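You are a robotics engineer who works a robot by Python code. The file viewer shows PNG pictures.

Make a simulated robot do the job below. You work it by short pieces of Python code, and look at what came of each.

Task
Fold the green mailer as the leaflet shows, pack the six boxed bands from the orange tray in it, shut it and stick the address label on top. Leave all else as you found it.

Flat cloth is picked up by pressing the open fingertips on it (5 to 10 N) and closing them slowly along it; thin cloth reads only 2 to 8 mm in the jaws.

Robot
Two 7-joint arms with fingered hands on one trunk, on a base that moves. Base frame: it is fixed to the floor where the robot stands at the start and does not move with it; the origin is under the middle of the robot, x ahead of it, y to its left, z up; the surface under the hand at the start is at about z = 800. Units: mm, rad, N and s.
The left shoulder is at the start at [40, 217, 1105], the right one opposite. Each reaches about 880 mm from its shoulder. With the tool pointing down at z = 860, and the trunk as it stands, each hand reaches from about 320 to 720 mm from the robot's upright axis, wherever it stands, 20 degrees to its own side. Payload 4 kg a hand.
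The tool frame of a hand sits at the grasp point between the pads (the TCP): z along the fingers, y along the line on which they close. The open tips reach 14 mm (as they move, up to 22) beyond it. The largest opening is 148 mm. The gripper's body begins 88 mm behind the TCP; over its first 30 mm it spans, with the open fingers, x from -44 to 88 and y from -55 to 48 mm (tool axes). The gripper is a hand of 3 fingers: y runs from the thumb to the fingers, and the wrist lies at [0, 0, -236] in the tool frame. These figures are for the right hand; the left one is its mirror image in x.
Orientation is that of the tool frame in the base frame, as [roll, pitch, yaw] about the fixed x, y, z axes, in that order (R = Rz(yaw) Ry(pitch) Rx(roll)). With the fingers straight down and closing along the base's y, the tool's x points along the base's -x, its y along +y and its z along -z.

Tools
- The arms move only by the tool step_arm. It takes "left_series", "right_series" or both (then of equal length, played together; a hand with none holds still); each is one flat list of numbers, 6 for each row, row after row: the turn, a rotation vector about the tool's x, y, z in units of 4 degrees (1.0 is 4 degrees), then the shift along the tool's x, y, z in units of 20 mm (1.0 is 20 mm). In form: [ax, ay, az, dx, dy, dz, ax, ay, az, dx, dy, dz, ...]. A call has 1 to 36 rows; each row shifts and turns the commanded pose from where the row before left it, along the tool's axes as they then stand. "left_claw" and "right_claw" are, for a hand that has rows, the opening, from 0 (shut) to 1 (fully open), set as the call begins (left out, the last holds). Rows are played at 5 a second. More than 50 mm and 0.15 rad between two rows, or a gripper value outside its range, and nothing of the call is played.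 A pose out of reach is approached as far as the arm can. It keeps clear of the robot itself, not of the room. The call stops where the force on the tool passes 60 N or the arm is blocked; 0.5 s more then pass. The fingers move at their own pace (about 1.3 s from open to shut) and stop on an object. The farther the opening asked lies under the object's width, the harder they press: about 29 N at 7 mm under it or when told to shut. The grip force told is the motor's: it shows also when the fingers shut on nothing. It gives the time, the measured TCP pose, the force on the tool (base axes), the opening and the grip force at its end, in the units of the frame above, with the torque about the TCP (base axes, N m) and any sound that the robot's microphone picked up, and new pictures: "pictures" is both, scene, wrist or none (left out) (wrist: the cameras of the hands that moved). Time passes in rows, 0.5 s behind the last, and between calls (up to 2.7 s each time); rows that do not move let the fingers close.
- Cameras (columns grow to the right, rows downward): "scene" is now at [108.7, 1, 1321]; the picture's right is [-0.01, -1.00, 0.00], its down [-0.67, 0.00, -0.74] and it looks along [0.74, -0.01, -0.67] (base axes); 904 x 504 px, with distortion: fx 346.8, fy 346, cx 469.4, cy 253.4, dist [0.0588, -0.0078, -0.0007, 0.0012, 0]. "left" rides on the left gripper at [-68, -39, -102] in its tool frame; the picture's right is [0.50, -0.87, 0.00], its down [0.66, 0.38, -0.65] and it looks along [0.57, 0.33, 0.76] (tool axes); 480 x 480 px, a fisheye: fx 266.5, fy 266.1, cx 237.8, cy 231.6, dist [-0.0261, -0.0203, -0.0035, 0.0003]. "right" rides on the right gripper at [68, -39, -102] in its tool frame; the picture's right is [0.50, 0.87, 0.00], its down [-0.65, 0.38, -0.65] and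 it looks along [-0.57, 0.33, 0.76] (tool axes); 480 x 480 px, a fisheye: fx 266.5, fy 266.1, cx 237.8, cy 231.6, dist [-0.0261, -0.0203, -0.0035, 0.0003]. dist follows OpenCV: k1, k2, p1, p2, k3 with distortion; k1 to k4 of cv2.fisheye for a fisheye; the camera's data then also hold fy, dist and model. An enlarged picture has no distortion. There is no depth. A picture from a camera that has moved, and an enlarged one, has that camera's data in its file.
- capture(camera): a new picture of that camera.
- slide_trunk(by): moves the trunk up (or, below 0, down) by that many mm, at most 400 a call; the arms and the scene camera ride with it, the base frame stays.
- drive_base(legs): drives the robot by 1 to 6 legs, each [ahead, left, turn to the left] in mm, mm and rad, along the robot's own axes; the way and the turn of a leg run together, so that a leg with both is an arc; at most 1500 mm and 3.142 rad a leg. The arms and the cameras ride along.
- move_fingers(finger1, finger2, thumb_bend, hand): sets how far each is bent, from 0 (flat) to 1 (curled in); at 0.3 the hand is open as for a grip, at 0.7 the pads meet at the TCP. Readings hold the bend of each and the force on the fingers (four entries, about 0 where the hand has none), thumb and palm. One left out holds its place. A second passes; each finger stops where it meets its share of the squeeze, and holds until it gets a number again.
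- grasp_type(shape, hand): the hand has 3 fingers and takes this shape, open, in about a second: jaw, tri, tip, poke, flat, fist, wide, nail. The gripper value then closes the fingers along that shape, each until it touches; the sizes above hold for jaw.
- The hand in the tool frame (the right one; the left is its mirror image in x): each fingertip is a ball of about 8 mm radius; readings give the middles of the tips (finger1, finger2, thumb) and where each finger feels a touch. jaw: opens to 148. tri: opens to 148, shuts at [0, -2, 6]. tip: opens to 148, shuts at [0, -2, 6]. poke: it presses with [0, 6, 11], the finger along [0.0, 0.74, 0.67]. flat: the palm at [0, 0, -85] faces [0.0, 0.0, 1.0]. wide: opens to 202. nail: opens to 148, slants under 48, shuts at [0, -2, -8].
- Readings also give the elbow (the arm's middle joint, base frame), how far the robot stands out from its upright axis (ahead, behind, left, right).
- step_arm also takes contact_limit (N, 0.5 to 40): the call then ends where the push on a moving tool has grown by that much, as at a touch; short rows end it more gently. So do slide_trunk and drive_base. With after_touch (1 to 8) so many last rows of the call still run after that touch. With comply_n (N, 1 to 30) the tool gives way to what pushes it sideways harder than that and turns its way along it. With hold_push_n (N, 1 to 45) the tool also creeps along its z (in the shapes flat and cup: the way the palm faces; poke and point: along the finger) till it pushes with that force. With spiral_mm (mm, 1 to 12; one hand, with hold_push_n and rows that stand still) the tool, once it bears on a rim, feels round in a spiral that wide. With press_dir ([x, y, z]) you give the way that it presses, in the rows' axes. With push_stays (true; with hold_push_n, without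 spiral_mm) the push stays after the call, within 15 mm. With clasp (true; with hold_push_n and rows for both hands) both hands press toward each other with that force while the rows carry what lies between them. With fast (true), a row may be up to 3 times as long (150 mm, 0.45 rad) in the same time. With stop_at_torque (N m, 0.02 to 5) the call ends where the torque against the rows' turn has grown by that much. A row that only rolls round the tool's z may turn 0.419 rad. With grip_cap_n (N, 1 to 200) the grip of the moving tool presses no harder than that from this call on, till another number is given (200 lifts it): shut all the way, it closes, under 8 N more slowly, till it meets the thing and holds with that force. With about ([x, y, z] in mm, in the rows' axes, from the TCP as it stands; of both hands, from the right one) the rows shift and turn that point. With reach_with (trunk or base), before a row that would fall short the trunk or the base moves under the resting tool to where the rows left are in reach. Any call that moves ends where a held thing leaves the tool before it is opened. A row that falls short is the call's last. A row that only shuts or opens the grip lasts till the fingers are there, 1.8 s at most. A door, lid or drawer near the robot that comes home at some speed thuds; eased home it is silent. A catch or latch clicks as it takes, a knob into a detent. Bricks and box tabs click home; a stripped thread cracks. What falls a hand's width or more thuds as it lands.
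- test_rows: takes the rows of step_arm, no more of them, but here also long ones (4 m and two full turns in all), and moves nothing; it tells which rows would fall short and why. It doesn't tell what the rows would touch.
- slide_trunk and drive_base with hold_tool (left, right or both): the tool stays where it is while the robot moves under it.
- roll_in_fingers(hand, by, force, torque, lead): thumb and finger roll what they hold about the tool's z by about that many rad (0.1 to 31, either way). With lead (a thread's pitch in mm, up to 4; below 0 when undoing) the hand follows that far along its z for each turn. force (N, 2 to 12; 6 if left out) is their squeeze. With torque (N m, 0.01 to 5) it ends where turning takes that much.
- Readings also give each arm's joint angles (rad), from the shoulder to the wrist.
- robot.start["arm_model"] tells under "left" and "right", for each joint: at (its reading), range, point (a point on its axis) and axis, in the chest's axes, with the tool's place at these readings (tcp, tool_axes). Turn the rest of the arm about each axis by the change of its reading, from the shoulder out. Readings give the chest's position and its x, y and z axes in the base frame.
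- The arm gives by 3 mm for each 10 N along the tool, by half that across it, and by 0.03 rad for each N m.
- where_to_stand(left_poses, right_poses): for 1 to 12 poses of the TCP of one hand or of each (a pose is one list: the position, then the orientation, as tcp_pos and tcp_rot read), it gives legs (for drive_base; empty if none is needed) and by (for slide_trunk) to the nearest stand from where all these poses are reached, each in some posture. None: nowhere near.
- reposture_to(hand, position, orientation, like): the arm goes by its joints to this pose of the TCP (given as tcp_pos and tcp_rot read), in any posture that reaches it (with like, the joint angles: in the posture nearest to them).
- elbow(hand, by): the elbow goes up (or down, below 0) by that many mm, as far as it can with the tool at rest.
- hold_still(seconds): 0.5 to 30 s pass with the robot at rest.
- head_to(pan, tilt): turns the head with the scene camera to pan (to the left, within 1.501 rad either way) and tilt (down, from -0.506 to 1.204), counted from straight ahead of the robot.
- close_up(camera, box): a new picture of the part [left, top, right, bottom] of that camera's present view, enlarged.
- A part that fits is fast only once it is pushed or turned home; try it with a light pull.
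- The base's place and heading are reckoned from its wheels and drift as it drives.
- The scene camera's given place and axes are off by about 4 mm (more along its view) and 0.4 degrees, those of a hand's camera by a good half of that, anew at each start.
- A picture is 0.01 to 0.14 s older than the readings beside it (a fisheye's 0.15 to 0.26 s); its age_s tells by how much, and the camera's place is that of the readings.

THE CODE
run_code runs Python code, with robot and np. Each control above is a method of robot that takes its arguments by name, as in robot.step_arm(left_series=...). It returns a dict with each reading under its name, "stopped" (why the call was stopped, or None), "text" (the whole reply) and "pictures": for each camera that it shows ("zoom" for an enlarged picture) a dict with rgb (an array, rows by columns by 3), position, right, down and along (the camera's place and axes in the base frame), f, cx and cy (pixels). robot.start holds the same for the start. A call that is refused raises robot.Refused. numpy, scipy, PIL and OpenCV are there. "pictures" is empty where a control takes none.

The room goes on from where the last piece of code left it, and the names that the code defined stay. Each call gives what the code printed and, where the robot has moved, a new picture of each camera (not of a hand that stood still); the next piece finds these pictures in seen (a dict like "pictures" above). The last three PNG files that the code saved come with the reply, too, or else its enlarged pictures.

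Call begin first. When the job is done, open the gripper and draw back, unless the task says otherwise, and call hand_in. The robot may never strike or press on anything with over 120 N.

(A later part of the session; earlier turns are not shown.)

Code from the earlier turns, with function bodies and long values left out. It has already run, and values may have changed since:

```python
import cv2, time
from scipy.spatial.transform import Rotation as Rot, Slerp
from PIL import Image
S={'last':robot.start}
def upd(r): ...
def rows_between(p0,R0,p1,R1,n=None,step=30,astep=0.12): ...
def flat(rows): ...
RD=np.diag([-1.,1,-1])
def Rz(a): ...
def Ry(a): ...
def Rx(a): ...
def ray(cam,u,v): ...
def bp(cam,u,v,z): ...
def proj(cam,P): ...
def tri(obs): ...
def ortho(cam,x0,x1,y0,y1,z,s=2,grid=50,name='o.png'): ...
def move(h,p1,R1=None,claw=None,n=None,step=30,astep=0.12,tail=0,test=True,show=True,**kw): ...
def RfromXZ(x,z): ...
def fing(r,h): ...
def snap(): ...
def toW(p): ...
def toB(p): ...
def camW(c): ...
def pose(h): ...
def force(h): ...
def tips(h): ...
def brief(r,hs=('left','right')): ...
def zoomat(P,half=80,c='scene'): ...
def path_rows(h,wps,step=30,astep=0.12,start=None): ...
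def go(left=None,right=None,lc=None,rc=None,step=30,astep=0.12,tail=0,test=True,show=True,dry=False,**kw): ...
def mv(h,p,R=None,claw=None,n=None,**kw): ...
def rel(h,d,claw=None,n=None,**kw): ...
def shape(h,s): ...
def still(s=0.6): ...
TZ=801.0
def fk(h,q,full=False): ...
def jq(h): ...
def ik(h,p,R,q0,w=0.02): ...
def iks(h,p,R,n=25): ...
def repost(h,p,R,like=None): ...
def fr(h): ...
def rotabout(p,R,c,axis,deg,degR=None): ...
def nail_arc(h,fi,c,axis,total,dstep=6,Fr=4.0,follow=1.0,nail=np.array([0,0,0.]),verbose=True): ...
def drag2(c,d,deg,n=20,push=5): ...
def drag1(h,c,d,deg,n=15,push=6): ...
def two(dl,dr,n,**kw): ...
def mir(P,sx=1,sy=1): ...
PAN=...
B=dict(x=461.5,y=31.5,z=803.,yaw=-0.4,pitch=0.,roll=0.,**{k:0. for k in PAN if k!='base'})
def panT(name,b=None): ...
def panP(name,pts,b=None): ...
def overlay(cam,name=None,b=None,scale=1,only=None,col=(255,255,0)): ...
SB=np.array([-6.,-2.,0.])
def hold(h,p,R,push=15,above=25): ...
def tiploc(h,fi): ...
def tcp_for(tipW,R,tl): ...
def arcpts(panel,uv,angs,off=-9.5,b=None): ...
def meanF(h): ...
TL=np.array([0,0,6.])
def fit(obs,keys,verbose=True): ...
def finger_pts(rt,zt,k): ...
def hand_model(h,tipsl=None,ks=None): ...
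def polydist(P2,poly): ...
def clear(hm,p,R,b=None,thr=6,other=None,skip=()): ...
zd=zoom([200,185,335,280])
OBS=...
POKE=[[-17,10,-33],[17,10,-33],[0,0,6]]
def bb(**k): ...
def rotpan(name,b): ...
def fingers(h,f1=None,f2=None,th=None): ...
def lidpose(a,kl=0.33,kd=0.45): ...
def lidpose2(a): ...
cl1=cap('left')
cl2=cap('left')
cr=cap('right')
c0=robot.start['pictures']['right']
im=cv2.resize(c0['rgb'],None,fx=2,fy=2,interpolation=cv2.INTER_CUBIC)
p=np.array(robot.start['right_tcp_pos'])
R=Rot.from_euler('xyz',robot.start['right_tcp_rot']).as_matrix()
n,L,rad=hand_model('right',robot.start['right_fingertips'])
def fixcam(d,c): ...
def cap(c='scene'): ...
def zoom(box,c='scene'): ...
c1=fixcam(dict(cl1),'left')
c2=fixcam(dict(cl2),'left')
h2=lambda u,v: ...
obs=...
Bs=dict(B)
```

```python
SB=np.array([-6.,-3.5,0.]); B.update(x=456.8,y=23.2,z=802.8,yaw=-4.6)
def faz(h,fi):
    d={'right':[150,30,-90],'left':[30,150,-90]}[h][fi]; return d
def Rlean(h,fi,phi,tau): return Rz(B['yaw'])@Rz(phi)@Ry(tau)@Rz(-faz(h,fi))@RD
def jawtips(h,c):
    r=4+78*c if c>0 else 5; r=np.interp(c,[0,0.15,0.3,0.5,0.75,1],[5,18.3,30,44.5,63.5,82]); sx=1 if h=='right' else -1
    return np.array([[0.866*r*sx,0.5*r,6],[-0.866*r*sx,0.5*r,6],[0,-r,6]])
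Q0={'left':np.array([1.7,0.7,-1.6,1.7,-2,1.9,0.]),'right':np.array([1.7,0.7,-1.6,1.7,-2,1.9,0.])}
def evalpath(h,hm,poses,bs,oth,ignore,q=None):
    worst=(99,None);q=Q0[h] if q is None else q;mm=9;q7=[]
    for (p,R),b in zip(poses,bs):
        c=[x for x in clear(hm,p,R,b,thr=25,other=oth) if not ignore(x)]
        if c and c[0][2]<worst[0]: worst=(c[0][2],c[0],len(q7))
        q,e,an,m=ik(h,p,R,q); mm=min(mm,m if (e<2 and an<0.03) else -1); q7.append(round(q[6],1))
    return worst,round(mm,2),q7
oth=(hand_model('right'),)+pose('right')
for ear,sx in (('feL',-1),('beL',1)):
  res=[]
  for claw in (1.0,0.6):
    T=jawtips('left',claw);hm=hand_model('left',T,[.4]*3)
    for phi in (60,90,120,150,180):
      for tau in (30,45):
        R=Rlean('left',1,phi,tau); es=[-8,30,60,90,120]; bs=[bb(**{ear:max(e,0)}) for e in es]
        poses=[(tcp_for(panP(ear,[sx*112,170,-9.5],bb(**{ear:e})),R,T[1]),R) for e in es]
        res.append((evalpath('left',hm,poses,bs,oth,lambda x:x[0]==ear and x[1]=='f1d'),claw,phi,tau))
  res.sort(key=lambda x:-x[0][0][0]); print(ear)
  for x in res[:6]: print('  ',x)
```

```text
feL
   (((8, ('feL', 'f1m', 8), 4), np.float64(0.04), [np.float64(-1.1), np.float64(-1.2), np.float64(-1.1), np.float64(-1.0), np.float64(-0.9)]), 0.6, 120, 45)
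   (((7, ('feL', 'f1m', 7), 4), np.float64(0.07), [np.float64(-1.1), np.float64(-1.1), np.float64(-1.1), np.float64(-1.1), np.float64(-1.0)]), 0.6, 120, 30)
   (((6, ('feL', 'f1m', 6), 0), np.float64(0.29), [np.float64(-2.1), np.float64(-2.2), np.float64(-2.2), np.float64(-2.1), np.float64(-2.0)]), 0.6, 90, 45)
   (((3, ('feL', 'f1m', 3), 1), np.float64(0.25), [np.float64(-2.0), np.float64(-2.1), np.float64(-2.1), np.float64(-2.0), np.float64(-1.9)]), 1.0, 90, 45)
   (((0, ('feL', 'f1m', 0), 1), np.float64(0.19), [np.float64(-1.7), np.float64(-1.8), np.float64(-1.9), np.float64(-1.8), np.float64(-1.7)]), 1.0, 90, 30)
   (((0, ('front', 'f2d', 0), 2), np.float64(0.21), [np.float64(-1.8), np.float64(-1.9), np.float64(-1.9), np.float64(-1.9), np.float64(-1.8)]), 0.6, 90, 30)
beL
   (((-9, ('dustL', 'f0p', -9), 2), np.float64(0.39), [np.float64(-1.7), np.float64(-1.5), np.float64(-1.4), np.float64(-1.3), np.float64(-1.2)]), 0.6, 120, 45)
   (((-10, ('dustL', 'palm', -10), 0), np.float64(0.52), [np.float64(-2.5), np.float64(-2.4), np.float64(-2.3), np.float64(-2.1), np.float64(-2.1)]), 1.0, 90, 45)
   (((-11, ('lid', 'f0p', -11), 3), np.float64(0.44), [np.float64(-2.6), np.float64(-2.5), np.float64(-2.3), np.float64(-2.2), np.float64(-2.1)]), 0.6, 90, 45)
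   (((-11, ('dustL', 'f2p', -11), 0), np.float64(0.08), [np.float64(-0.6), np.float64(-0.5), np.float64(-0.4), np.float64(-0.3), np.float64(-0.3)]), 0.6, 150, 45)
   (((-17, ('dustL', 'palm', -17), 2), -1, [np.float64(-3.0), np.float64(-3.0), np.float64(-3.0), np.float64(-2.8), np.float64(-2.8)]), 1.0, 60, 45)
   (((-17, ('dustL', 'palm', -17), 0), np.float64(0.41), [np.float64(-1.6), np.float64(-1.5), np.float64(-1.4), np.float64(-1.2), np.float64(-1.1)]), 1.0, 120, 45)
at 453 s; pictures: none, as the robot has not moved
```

```python
def mindist(hm,Ps,Rs,b,other=None,contact=None,skip=(),okmask=None):
    # Ps (N,3), Rs (N,3,3) -> min clearance per pose; contact=(panel,[link names]) is left out
    names,L,rad=hm;names=np.array(names);N=len(Ps)
    Pw=(Ps[:,None,:]+np.einsum('nij,kj->nki',Rs,L)).reshape(-1,3);radN=np.tile(rad,N);best=np.full(len(Pw),99.)
    for k in PAN:
        if k in skip: continue
        Rk,t=panT(k,b);Q=(Pw-t)@Rk
        d=np.hypot(polydist(Q[:,:2],PAN[k][3]),Q[:,2]+1)-1-radN
        if contact and k in contact: d=np.where(np.tile(np.isin(names,contact[k]),N),99,d)
        best=np.minimum(best,d)
    d=np.where(Pw[:,0]>365,Pw[:,2]-TZ,np.hypot(365-Pw[:,0],np.maximum(Pw[:,2]-TZ,0)))-radN
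    if contact and 'table' in contact: d=np.where(np.tile(np.isin(names,contact['table']),N),99,d)
    best=np.minimum(best,d)
    for k,(c,Rk,hs) in OBS.items():
        Q=np.abs((Pw-c)@Rk)-hs; best=np.minimum(best,np.linalg.norm(np.maximum(Q,0),axis=1)-radN-10)
    if other is not None:
        (n2,L2,r2),p2,R2=other;P2=np.array(p2)+L2@R2.T
        from scipy.spatial.distance import cdist
        best=np.minimum(best,(cdist(Pw,P2)-r2[None]).min(1)-radN-8)
    return best.reshape(N,-1).min(1)
def plan(h,hm,tl,cands,labels,tipsW,bs,other,contact,capc=8,wrot=4.0,bias=None):
    Rs=np.array(cands);N=len(Rs);qs=Rot.from_matrix(Rs).as_quat();ang=2*np.arccos(np.clip(np.abs(qs@qs.T),0,1))
    cost=None;back=[];cl=[]
    for t,b in zip(tipsW,bs):
        c=mindist(hm,np.array(t)-Rs@tl,Rs,b,other,contact);cl.append(c)
        u=np.maximum(capc-c,0)**2/10+(0 if bias is None else bias)
        if cost is None: cost=u
        else:
            M=cost[:,None]+wrot*ang**2*10; j=M.argmin(0);back.append(j);cost=M.min(0)+u
    i=int(cost.argmin());idx=[i]
    for j in back[::-1]: i=int(j[i]);idx.append(i)
    idx=idx[::-1]
    print([(labels[i],round(float(c[i]))) for i,c in zip(idx,cl)])
    return [Rs[i] for i in idx]
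def Rl2(h,fi,phi,tau,spin): return Rz(B['yaw'])@Rz(phi)@Ry(tau)@Rz(spin-faz(h,fi))@RD
def ikpath(h,poses,q=None):
    q=Q0[h] if q is None else q;o=[]
    for p,R in poses:
        q,e,an,m=ik(h,p,R,q);o.append((round(float(m),2) if (e<2 and an<0.03) else -1,round(float(q[6]),1)))
    return o
lab=[(ph,ta,sp) for ph in range(60,181,15) for ta in (25,35,45,55,65) for sp in (-40,-20,0,20,40)]
es=[-10,15,40,65,90,118]
for nm,T,ks,fi in (('poke',np.array(POKE,float),[1.05,1.05,.45],2),('jaw.6',jawtips('left',0.6),[.3]*3,1),('jaw.3',jawtips('left',0.3),[.3]*3,1)):
    hm=hand_model('left',T,ks)
    for ear,sx in (('feL',-1),('beL',1)):
        print(nm,ear,end=' ')
        tw=[panP(ear,[sx*113,171,-9.5],bb(**{ear:e})) for e in es]
        Rp=plan('left',hm,T[fi],[Rl2('left',fi,*l) for l in lab],lab,tw,[bb(**{ear:max(e,0)}) for e in es],oth,{ear:['f%dd'%fi]})
        print('     ',ikpath('left',[(t-R@T[fi],R) for t,R in zip(tw,Rp)]))
```

```text
poke feL [((90, 65, 40), 9), ((90, 65, 40), 12), ((90, 65, 40), 17), ((90, 65, 40), 14), ((90, 65, 40), 13), ((90, 65, 40), 8)]
      [(0.55, 1.9), (0.64, 1.8), (0.7, 1.9), (0.73, 1.9), (0.72, 2.0), (0.67, 2.0)]
poke beL [((105, 35, -20), 6), ((105, 45, -20), 5), ((105, 45, -20), 11), ((105, 55, -20), 10), ((105, 55, -20), 11), ((105, 65, -20), 4)]
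      [(0.91, 1.7), (0.82, 1.6), (0.71, 1.7), (0.66, 1.6), (0.58, 1.7), (0.61, 1.6)]
jaw.6 feL [((105, 65, 0), 14), ((105, 65, 0), 9), ((105, 65, 0), 14), ((105, 65, 0), 18), ((105, 65, 0), 17), ((105, 65, 0), 13)]
      [(0.27, -2.4), (0.35, -2.4), (0.41, -2.3), (0.44, -2.2), (0.43, -2.1), (0.39, -2.0)]
jaw.6 beL [((90, 55, 0), 9), ((90, 55, 0), 5), ((90, 55, 0), 5), ((105, 55, -20), 8), ((105, 55, -20), 17), ((105, 55, -20), 16)]
      [(0.3, -2.7), (0.35, -2.6), (0.44, -2.6), (0.53, -2.4), (0.47, -2.2), (0.45, -2.1)]
jaw.3 feL [((90, 65, 20), 13), ((90, 65, 20), 8), ((90, 65, 20), 9), ((90, 65, 20), 11), ((90, 65, 20), 15), ((90, 65, 20), 13)]
      [(0.52, -2.4), (0.61, -2.4), (0.64, -2.4), (0.69, -2.3), (0.71, -2.2), (0.66, -2.1)]
jaw.3 beL [((105, 65, -20), 7), ((105, 65, -20), 4), ((105, 65, -20), 2), ((105, 65, -20), 8), ((105, 65, -20), 11), ((105, 65, -20), 16)]
      [(0.17, -2.8), (0.2, -2.8), (0.27, -2.7), (0.36, -2.6), (0.47, -2.5), (0.53, -2.4)]
at 453 s; pictures: none, as the robot has not moved
```

```python
def slerpR(R0,R1,s): return R0@Rot.from_rotvec(Rot.from_matrix(R0.T@R1).as_rotvec()*s).as_matrix()
def interp_keys(keys,Rp,a):
    if a<=keys[0]: return Rp[0]
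    for i in range(len(keys)-1):
        if a<=keys[i+1]: return slerpR(Rp[i],Rp[i+1],(a-keys[i])/(keys[i+1]-keys[i]))
    return Rp[-1]
def report(h,r,tag=''):
    print(tag,'tip',tips(h)[2].round(1),'meanF',meanF(h).round(1),r[h+'_finger forces'],r.get(h+'_touch'),r['stopped'] or '')
go(left=[([420,290,950],Rz(170)@RD)],show=False); shape('left','poke'); still(1.5)
RE=Rl2('left',2,90,60,35)
def earpose(ear,e,R,u=113,v=171,off=-9.5):
    sx=-1 if ear[0]=='f' else 1; sy=1 if ear[2]=='L' else -1
    return tcp_for(panP(ear,[sx*u,sy*v,off],bb(**{ear:e})),R,TL),R
p,R=earpose('feL',-14,RE)
go(left=[(p+[-5,40,70],R),(p+[0,25,0],R,4),(p,R,3)])
r=go(left=[earpose('feL',e,RE)+(1,) for e in np.linspace(-14,60,11)[1:]],tail=3,show=False); report('left',r,60)
r=go(left=[earpose('feL',e,RE)+(1,) for e in np.linspace(60,118,9)[1:]],tail=3,show=False); report('left',r,118)
za=zoom([260,150,660,385]); overlay(za,'a.png',bb(feL=118))
```

```text
t 461.1 stopped: None
  L p [368.2 203.9 841.2] z [-0.08 -0.86 -0.5 ] y [ 0.54 -0.46  0.71] F [-0.6 -0.3  0.7] w 0.1 gf 0.1 ff [0.0, 0.0, 0.0, 0.0, 0.0, 0.1]
60 tip [438.  177.6 847.6] meanF [-0.3  0.7  0. ] [0.1, 0.0, 0.1, 0.0, 0.9, 0.0] [None, None, [5.0, 1.9, 13.4]] 
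118 tip [443.9 118.7 846.8] meanF [0.3 1.1 0.1] [0.0, 0.0, 0.0, 0.0, 0.6, 0.0] [None, None, [-5.3, 1.2, 16.2]]
at 466 s; pictures: scene, right, left, a.png
```

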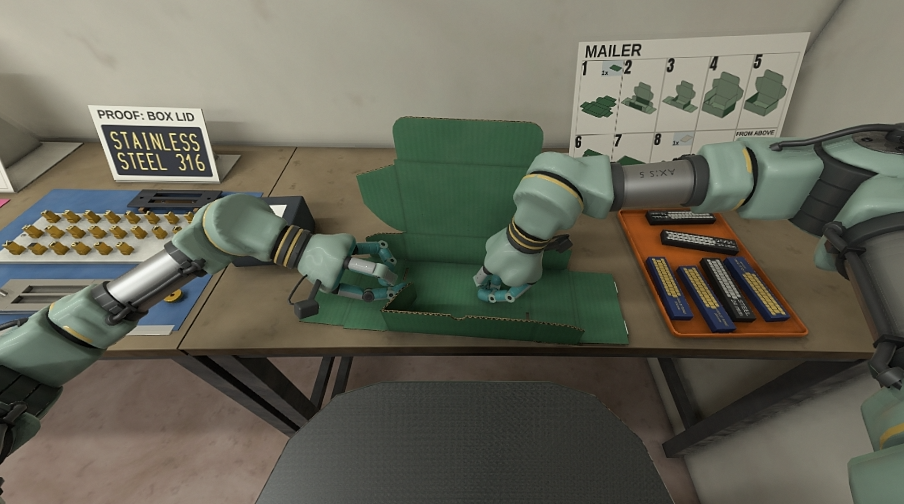

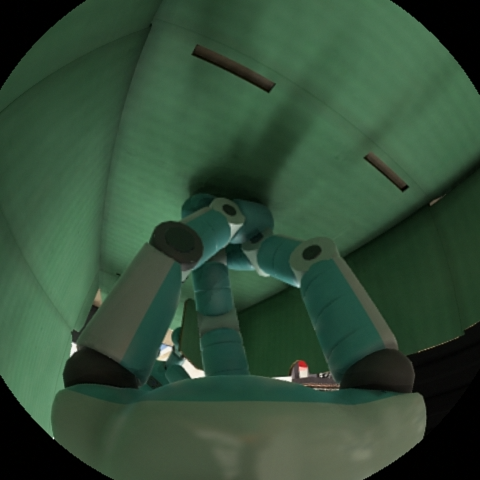

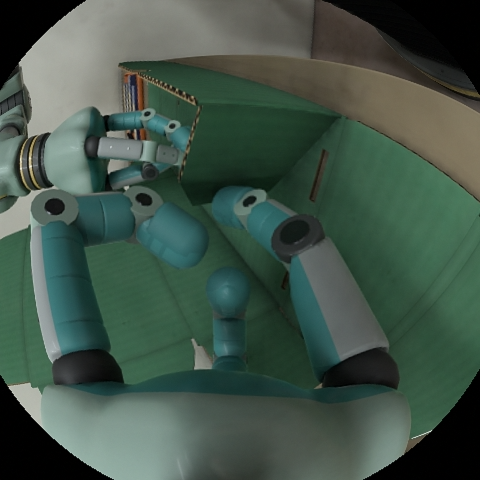

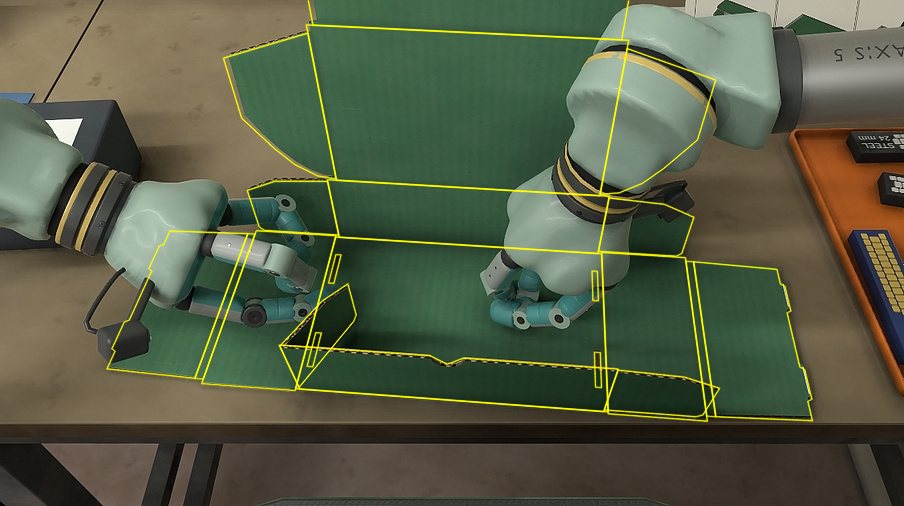

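```python
r=still(2); brief(r); fing(r,'right')
r=go(left=[earpose('feL',e,RE)+(1,) for e in np.linspace(118,60,8)[1:]],show=False)
p,R=pose('left'); go(left=[(p+[0,30,0],R,3)],show=False)
rel('right',[0,0,25],claw=0.15,tail=3); fing(S['last'],'right')
zb=zoom([260,150,660,385]); B['feL']=90; overlay(zb,'b.png')
```

```text
t 470.4 stopped: None
  L p [443.7 124.  848.7] z [-0.07 -0.86 -0.5 ] y [ 0.54 -0.45  0.71] F [ 0.1 -0.1  0.5] w 0.1 gf 0.1 ff [0.1, 0.0, 0.0, 0.0, 0.5, 0.0]
  R p [456.8 -26.8 811.6] z [ 0.04  0.26 -0.97] y [-1.    0.1  -0.01] F [-1.6 -6.9 16.9] w 0.0 gf 29.0 ff [0.0, 0.0, 0.0, 0.0, 0.0, 0.0]
   >> left_touch: [-, -, [-5.6, 1.3, 14.6]]
jaw bend [0.79, 0.75, 1.0] tips [[-18.7, 6.8, -5.2], [-5.7, -17.1, 0.1], [0.5, 9.9, -2.1]] w 0.0
t 474.2 stopped: None
  R p [454.3 -24.3 827.1] z [ 0.02  0.26 -0.97] y [-1.    0.09 -0.  ] F [-0.2  0.1 -0.1] w 21.8 gf 0.0 ff [0.0, 0.0, 0.0, 0.0, 0.0, 0.1]
jaw bend [0.64, 0.64, 0.64] tips [[16.4, 10.3, 6.6], [-16.5, 9.5, 5.6], [0.1, -18.9, 6.2]] w 21.8
at 474 s; pictures: scene, right, left, b.png
```

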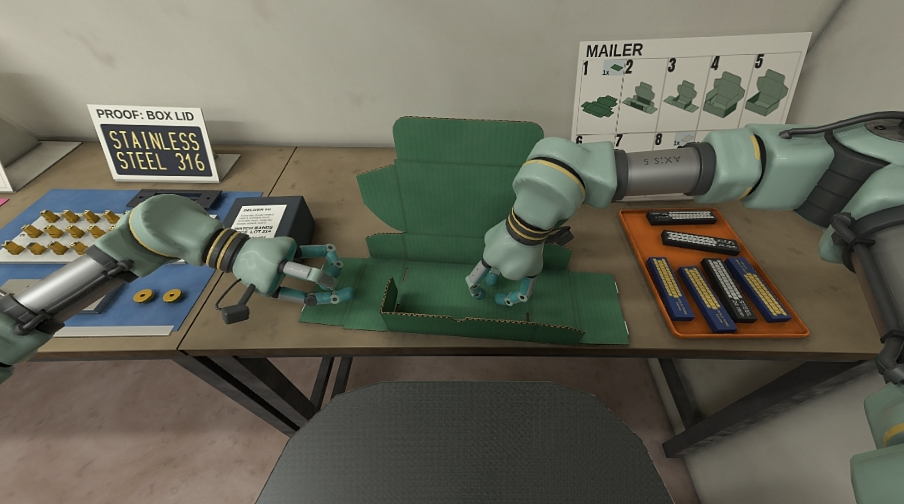

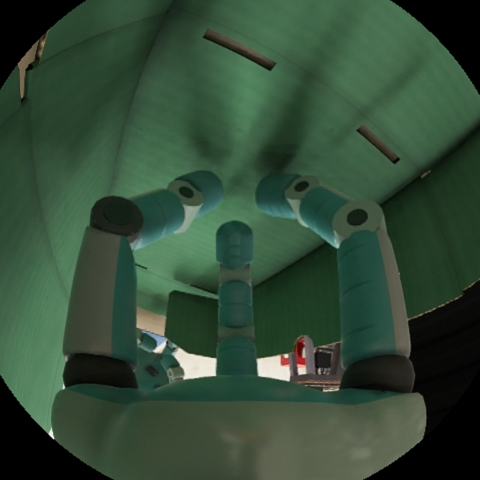

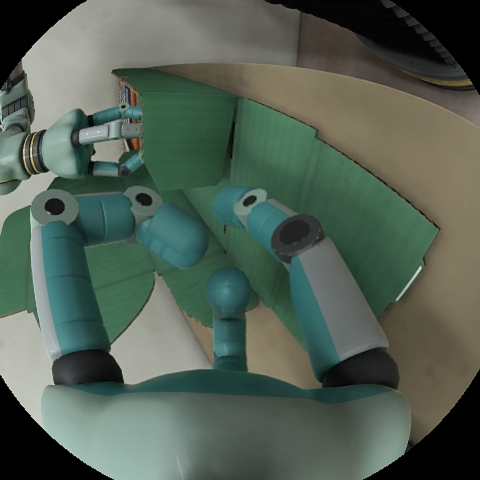

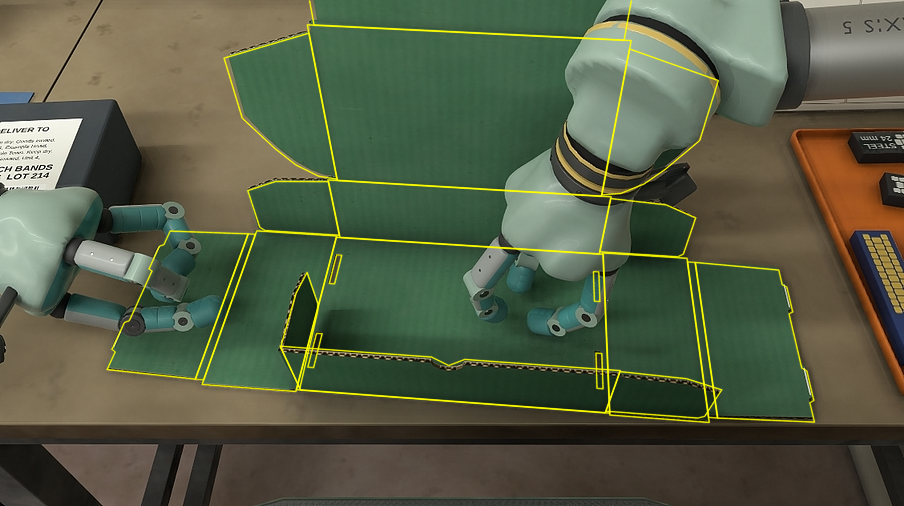

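```python
B.update(x=457.3,y=24.2,feL=89)
RRh=Rz(B['yaw'])@Rx(10)@Rz(90)@RD
hold('right',panP('base',[-5,-45,16]),RRh,10,10)
oth=(hand_model('right'),)+pose('right'); hmP=hand_model('left',POKE,[1.05,1.05,.45])
keys=[-10,15,40,65,90,118]
Rp=[Rl2('left',2,105,t,-20) for t in (38,45,48,55,58,65)]
def bpose(e): return earpose('beL',e,interp_keys(keys,Rp,e))
p,R=bpose(-11)
way=[(np.array([450,260,900.]),R),(p+[0,45,25],R),(p+[0,30,0],R,3),(p,R,4)]
for w in way: print(clear(hmP,w[0],w[1],other=oth,thr=5))
go(left=way)
r=go(left=[bpose(e)+(1,) for e in np.linspace(-11,60,13)[1:]],tail=3,show=False); report('left',r,60)
za=zoom([260,150,660,385]); overlay(za,'a.png',bb(beL=60))
r=go(left=[bpose(e)+(1,) for e in np.linspace(60,118,9)[1:]],tail=3,show=False); report('left',r,118)
za=zoom([260,150,660,385]); overlay(za,'b.png',bb(beL=118))
```

```text
t 477.2 stopped: None
  R p [449.3 -19.4 820.2] z [ 0.02  0.17 -0.99] y [-1.    0.08 -0.  ] F [-1.6 -2.7 10.9] w 22.1 gf 0.1 ff [11.0, 0.0, 0.1, 0.1, 0.0, 0.0]
   >> right_touch: [[16.7, 4.4, 14.3], -, -]
[]
[]
[('disp', 'cam', -8)]
[('disp', 'cam', 4)]
t 481.8 stopped: None
  L p [566.1 187.6 845.4] z [ 0.11 -0.61 -0.79] y [-0.2  -0.79  0.58] F [-0.2  0.1  0.1] w 0.1 gf 0.0 ff [0.0, 0.1, 0.1, 0.0, 0.0, 0.0]
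   >> right_touch: [[18.8, 5.9, 15.0], -, -]
60 tip [497.2 170.3 841.3] meanF [0.3 0.8 0. ] [0.0, 0.0, 0.1, 0.0, 0.9, 0.0] [None, None, [-5.5, 1.4, 14.9]] 
118 tip [483.6 118.7 842.7] meanF [-0.2  1.   0.2] [0.3, 0.0, 0.1, 0.0, 0.7, 0.1] [[-36.9, 23.6, -17.5], None, [5.3, 2.0, 13.2]]
at 488 s; pictures: scene, right, left, a.png, b.png
```

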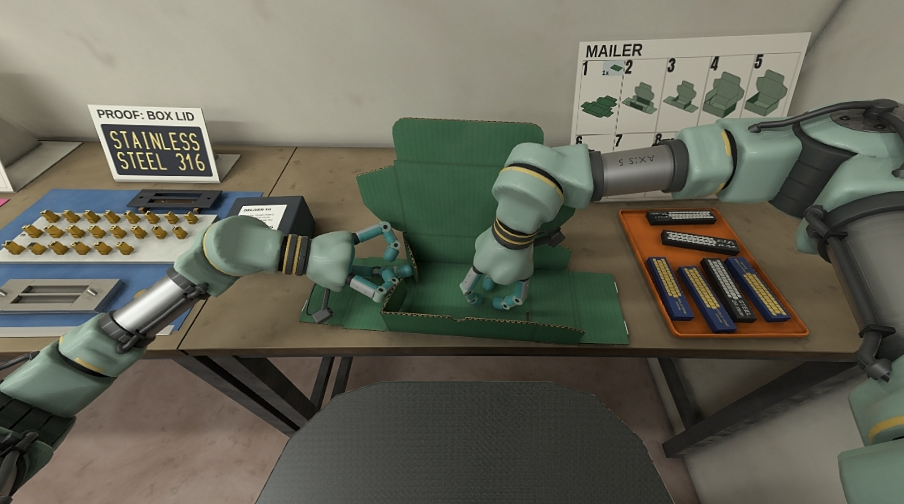

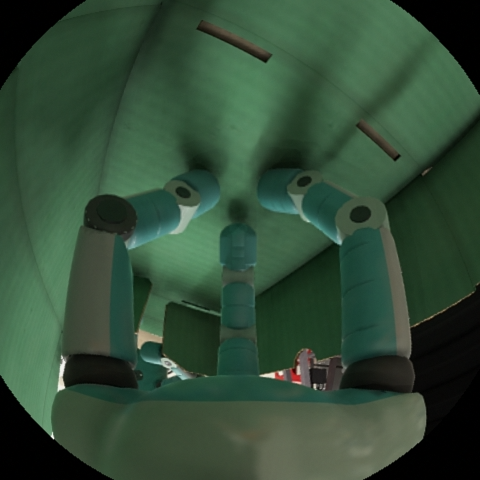

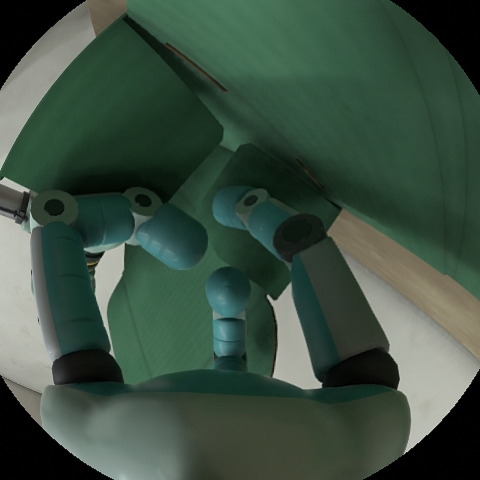

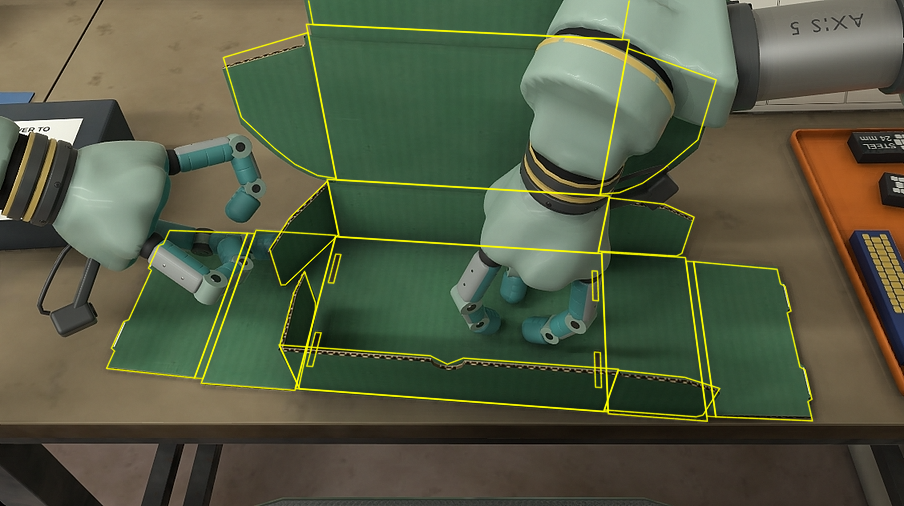

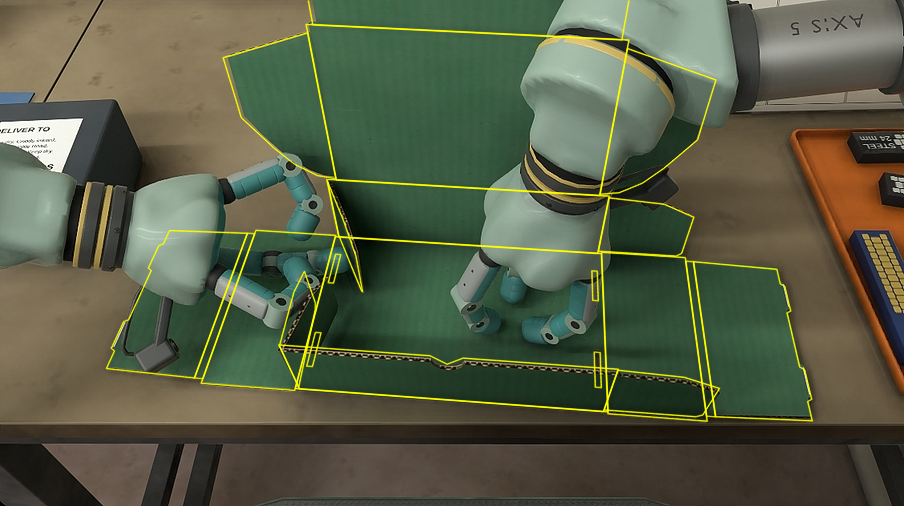

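```python
r=still(2)
r=go(left=[bpose(e)+(1,) for e in np.linspace(118,65,8)[1:]],show=False)
p,R=pose('left'); go(left=[(p+[-10,20,15],R,3),(p+[-40,50,100],R),([430,260,950],Rz(150)@RD)],show=False)
zb=zoom([260,150,660,385]); B['beL']=90; overlay(zb,'b.png')
zd2=zoom([200,185,335,280]); Image.fromarray(np.hstack([zd['rgb'][:,:520],zd2['rgb'][:,:520]])).save('a.png')
```

```text
at 496 s; pictures: scene, left, b.png, a.png
```

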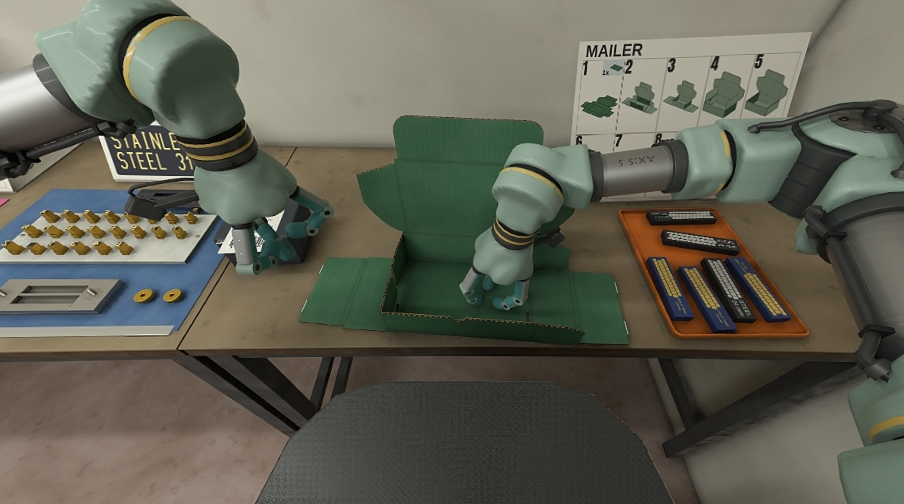

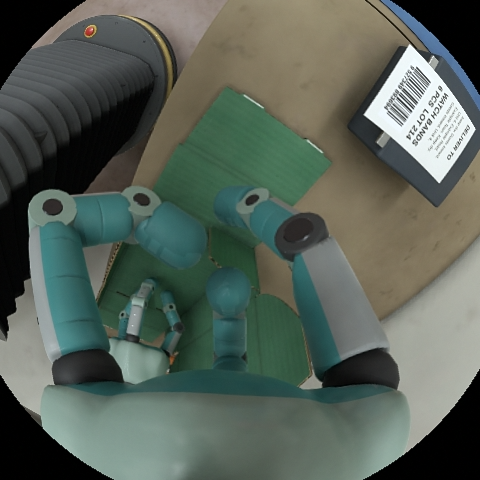

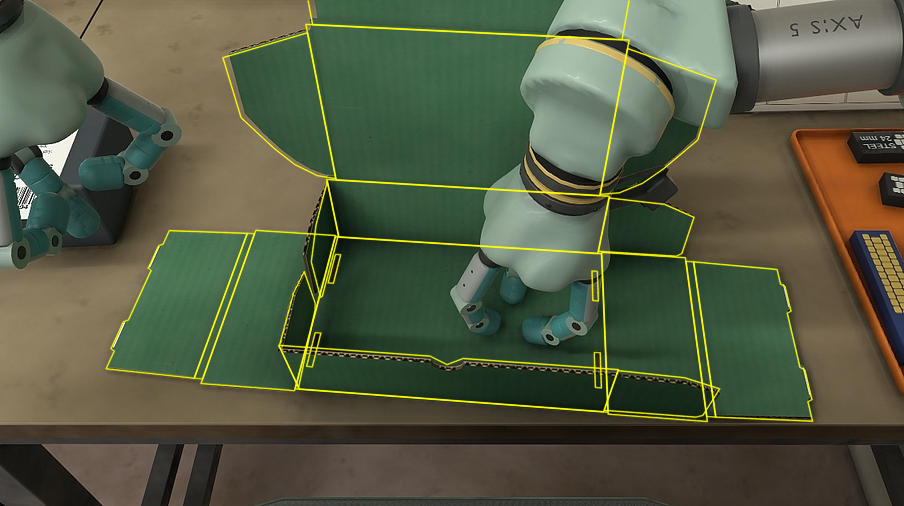

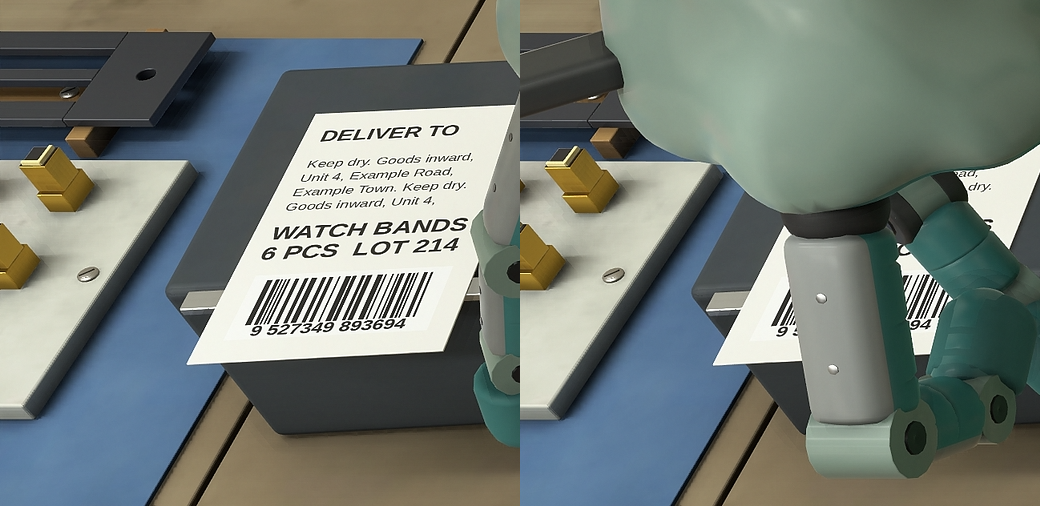

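```python
B.update(beL=87)
def guard(h,hm,way,other=None,b=None,thr=0,n=4,ignore=lambda x:False,start=True):
    pts=([pose(h)] if start else [])+[(np.array(w[0],float),w[1]) for w in way]; bad=[]
    for i in range(len(pts)-1):
        for s in np.linspace(0,1,n+1)[1:]:
            p=pts[i][0]*(1-s)+pts[i+1][0]*s;R=slerpR(pts[i][1],pts[i+1][1],s)
            c=[x for x in clear(hm,p,R,b,thr=thr,other=other) if not ignore(x)]
            if c: bad.append((i,round(s,2),c[:3]))
    if bad: raise RuntimeError('GUARD '+str(bad[:6]))
rel('right',[0,0,95],show=False)
go(right=[([430,-200,950],Rz(20)@RD)],show=False)
shape('right','poke'); shape('left','jaw')
RLh=Rz(B['yaw'])@Rx(-10)@Rz(90)@RD
go(left=[([420,230,950],Rz(100)@RD)],lc=0.15,tail=6,show=False)
go(left=[(panP('base',[-5,40,110]),RLh)],show=False); print(S['last']['left_grip_width'])
hold('left',panP('base',[-5,40,16]),RLh,10,15)
oth=(hand_model('left'),)+pose('left'); hmP=hand_model('right',[[17,10,-33],[-17,10,-33],[0,0,6]],[1.05,1.05,.45])
RE=Rl2('right',2,-90,60,-35)
p,R=earpose('feR',-14,RE)
way=[(p+[-5,-40,70],R),(p+[0,-25,0],R,4),(p,R,3)]; guard('right',hmP,way,oth)
go(right=way)
r=go(right=[earpose('feR',e,RE)+(1,) for e in np.linspace(-14,60,11)[1:]],tail=3,show=False); report('right',r,60)
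r=go(right=[earpose('feR',e,RE)+(1,) for e in np.linspace(60,118,9)[1:]],tail=3,show=False); report('right',r,118)
za=zoom([260,150,660,385]); overlay(za,'a.png',bb(feR=118))
```

```text
22.3
t 511.8 stopped: None
  L p [454.1  63.6 820.2] z [-0.01 -0.17 -0.99] y [-1.    0.08 -0.  ] F [ 1.2  2.7 10. ] w 21.8 gf 0.0 ff [10.1, 0.0, 0.1, 0.0, 0.0, 0.0]
   >> left_touch: [[-17.3, 4.1, 14.5], -, -]
t 516.9 stopped: None
  R p [ 344.  -138.5  840.1] z [ 0.07  0.86 -0.5 ] y [0.6  0.36 0.71] F [ 0.2 -0.8  0.4] w 0.0 gf 0.0 ff [0.0, 0.0, 0.0, 0.1, 0.1, 0.0]
   >> left_touch: [[-16.9, 5.3, 15.2], -, -]
60 tip [ 414.7 -122.2  847.3] meanF [-0.6 -0.6 -0.1] [0.1, 0.0, 0.0, 0.0, 0.6, 0.0] [None, None, [-5.7, 1.6, 15.6]] 
118 tip [426.4 -66.3 844.8] meanF [ 0.2 -0.7  0.1] [0.0, 0.0, 0.0, 0.1, 0.9, 0.0] [None, None, [5.6, 1.9, 14.3]]
at 522 s; pictures: scene, right, left, a.png
```

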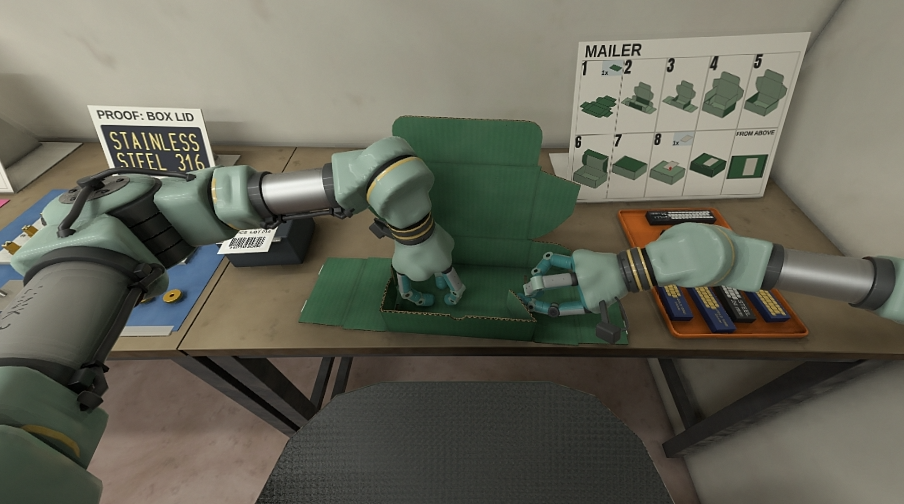

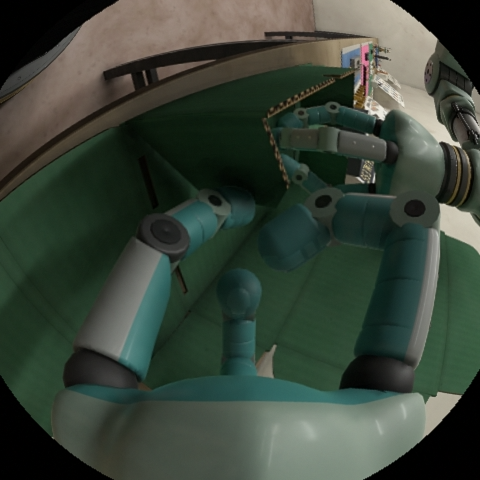

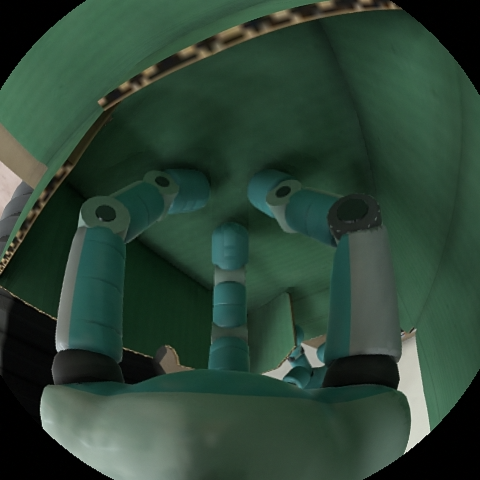

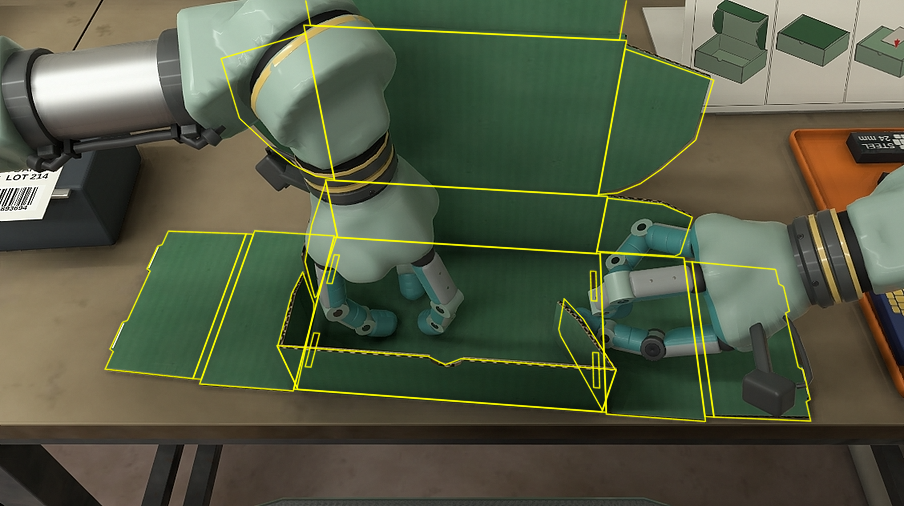

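```python
print(S['last']['stands out'],toW(S['last']['right_elbow']))
r=still(2)
r=go(right=[earpose('feR',e,RE)+(1,) for e in np.linspace(118,60,8)[1:]],show=False)
print(S['last']['stands out'],toW(S['last']['right_elbow']))
B['feR']=89
sc=cap(); print('table right edge',bp(sc,893,311,801),bp(sc,790,195,801))
Rp=[Rl2('right',2,-105,t,20) for t in (38,45,48,55,58,62)]
def bpose(e): return earpose('beR',e,interp_keys(keys,Rp,e))
p,R=bpose(-11); pr,Rr=pose('right')
way=[(pr+[0,-20,20],R),(p+[-30,-45,25],R),(p+[0,-30,0],R,3),(p,R,4)]; guard('right',hmP,way,oth)
go(right=way); print(S['last']['stands out'])
r=go(right=[bpose(e)+(1,) for e in np.linspace(-11,60,13)[1:]],tail=3,show=False); report('right',r,60); print(S['last']['stands out'])
r=go(right=[bpose(e)+(1,) for e in np.linspace(60,118,9)[1:]],tail=3,show=False); report('right',r,118); print(S['last']['stands out'])
za=zoom([260,150,660,385]); overlay(za,'a.png',bb(beR=118))
```

```text
[503.0, 276.0, 420.0, 586.0] [ 257.96 -500.61 1039.7 ]
[502.0, 276.0, 419.0, 615.0] [ 207.64 -529.1  1043.6 ]
table right edge [ 435.83 -663.29  801.  ] [ 725.88 -678.42  801.  ]
t 530.5 stopped: None
  R p [ 537.9 -157.3  845. ] z [ 0.21  0.58 -0.78] y [-0.07  0.81  0.58] F [ 0.1 -0.1  0.9] w 0.0 gf 0.1 ff [0.0, 0.0, 0.0, 0.0, 0.0, 0.0]
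   >> left_touch: [[-18.1, 4.5, 15.5], -, -]
[579.0, 276.0, 419.0, 573.0]
60 tip [ 474.6 -125.9  840.7] meanF [ 0.8 -0.6 -0.4] [0.0, 0.1, 0.0, 0.0, 0.9, 0.1] [None, None, [5.1, 1.5, 14.6]] 
[508.0, 276.0, 419.0, 604.0]
118 tip [470.  -71.  842.2] meanF [-0.  -1.2  0.4] [0.4, 0.0, 0.0, 0.1, 0.9, 0.0] [[37.4, 25.1, -19.3], None, [-5.5, 1.1, 14.6]] 
[502.0, 276.0, 419.0, 586.0]
at 536 s; pictures: scene, right, a.png
```

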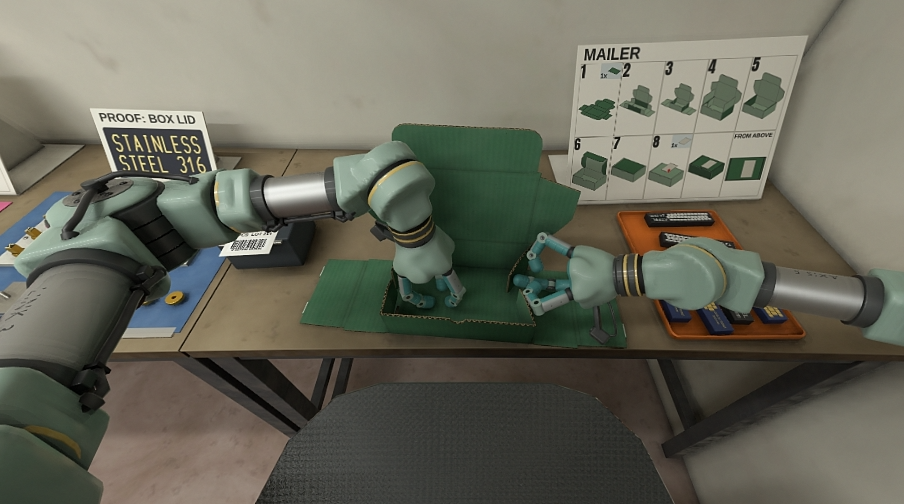

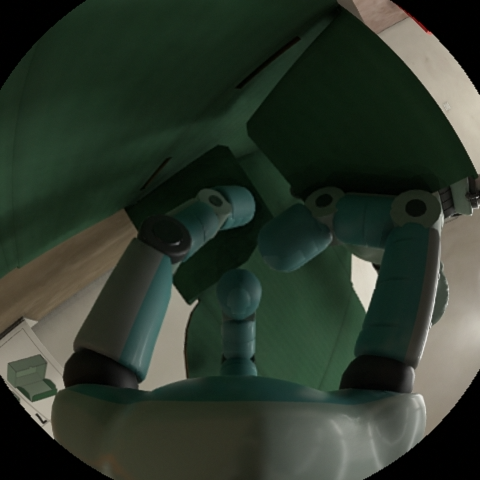

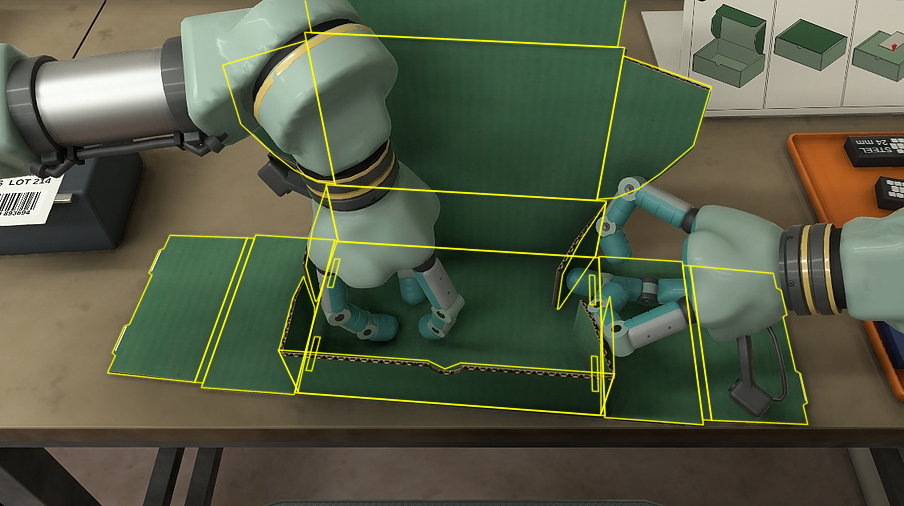

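```python
r=still(1)
r=go(right=[bpose(e)+(1,) for e in np.linspace(118,65,8)[1:]],show=False)
p,R=pose('right'); go(right=[(p+[-10,-20,15],R,3),([430,-200,950],Rz(30)@RD)],show=False)
pl,Rl=pose('left'); go(left=[(pl+[-5,0,100],Rl),([430,240,950],Rz(110)@RD)],show=False)
B.update(beR=88); zb=zoom([260,100,660,385]); overlay(zb,'b.png'); print(S['last']['stands out'])
zc=zoom([360,215,560,350]); Image.fromarray(zc['rgb']).save('c.png')
```

```text
[473.0, 276.0, 547.0, 537.0]
at 545 s; pictures: scene, right, left, b.png, c.png
```

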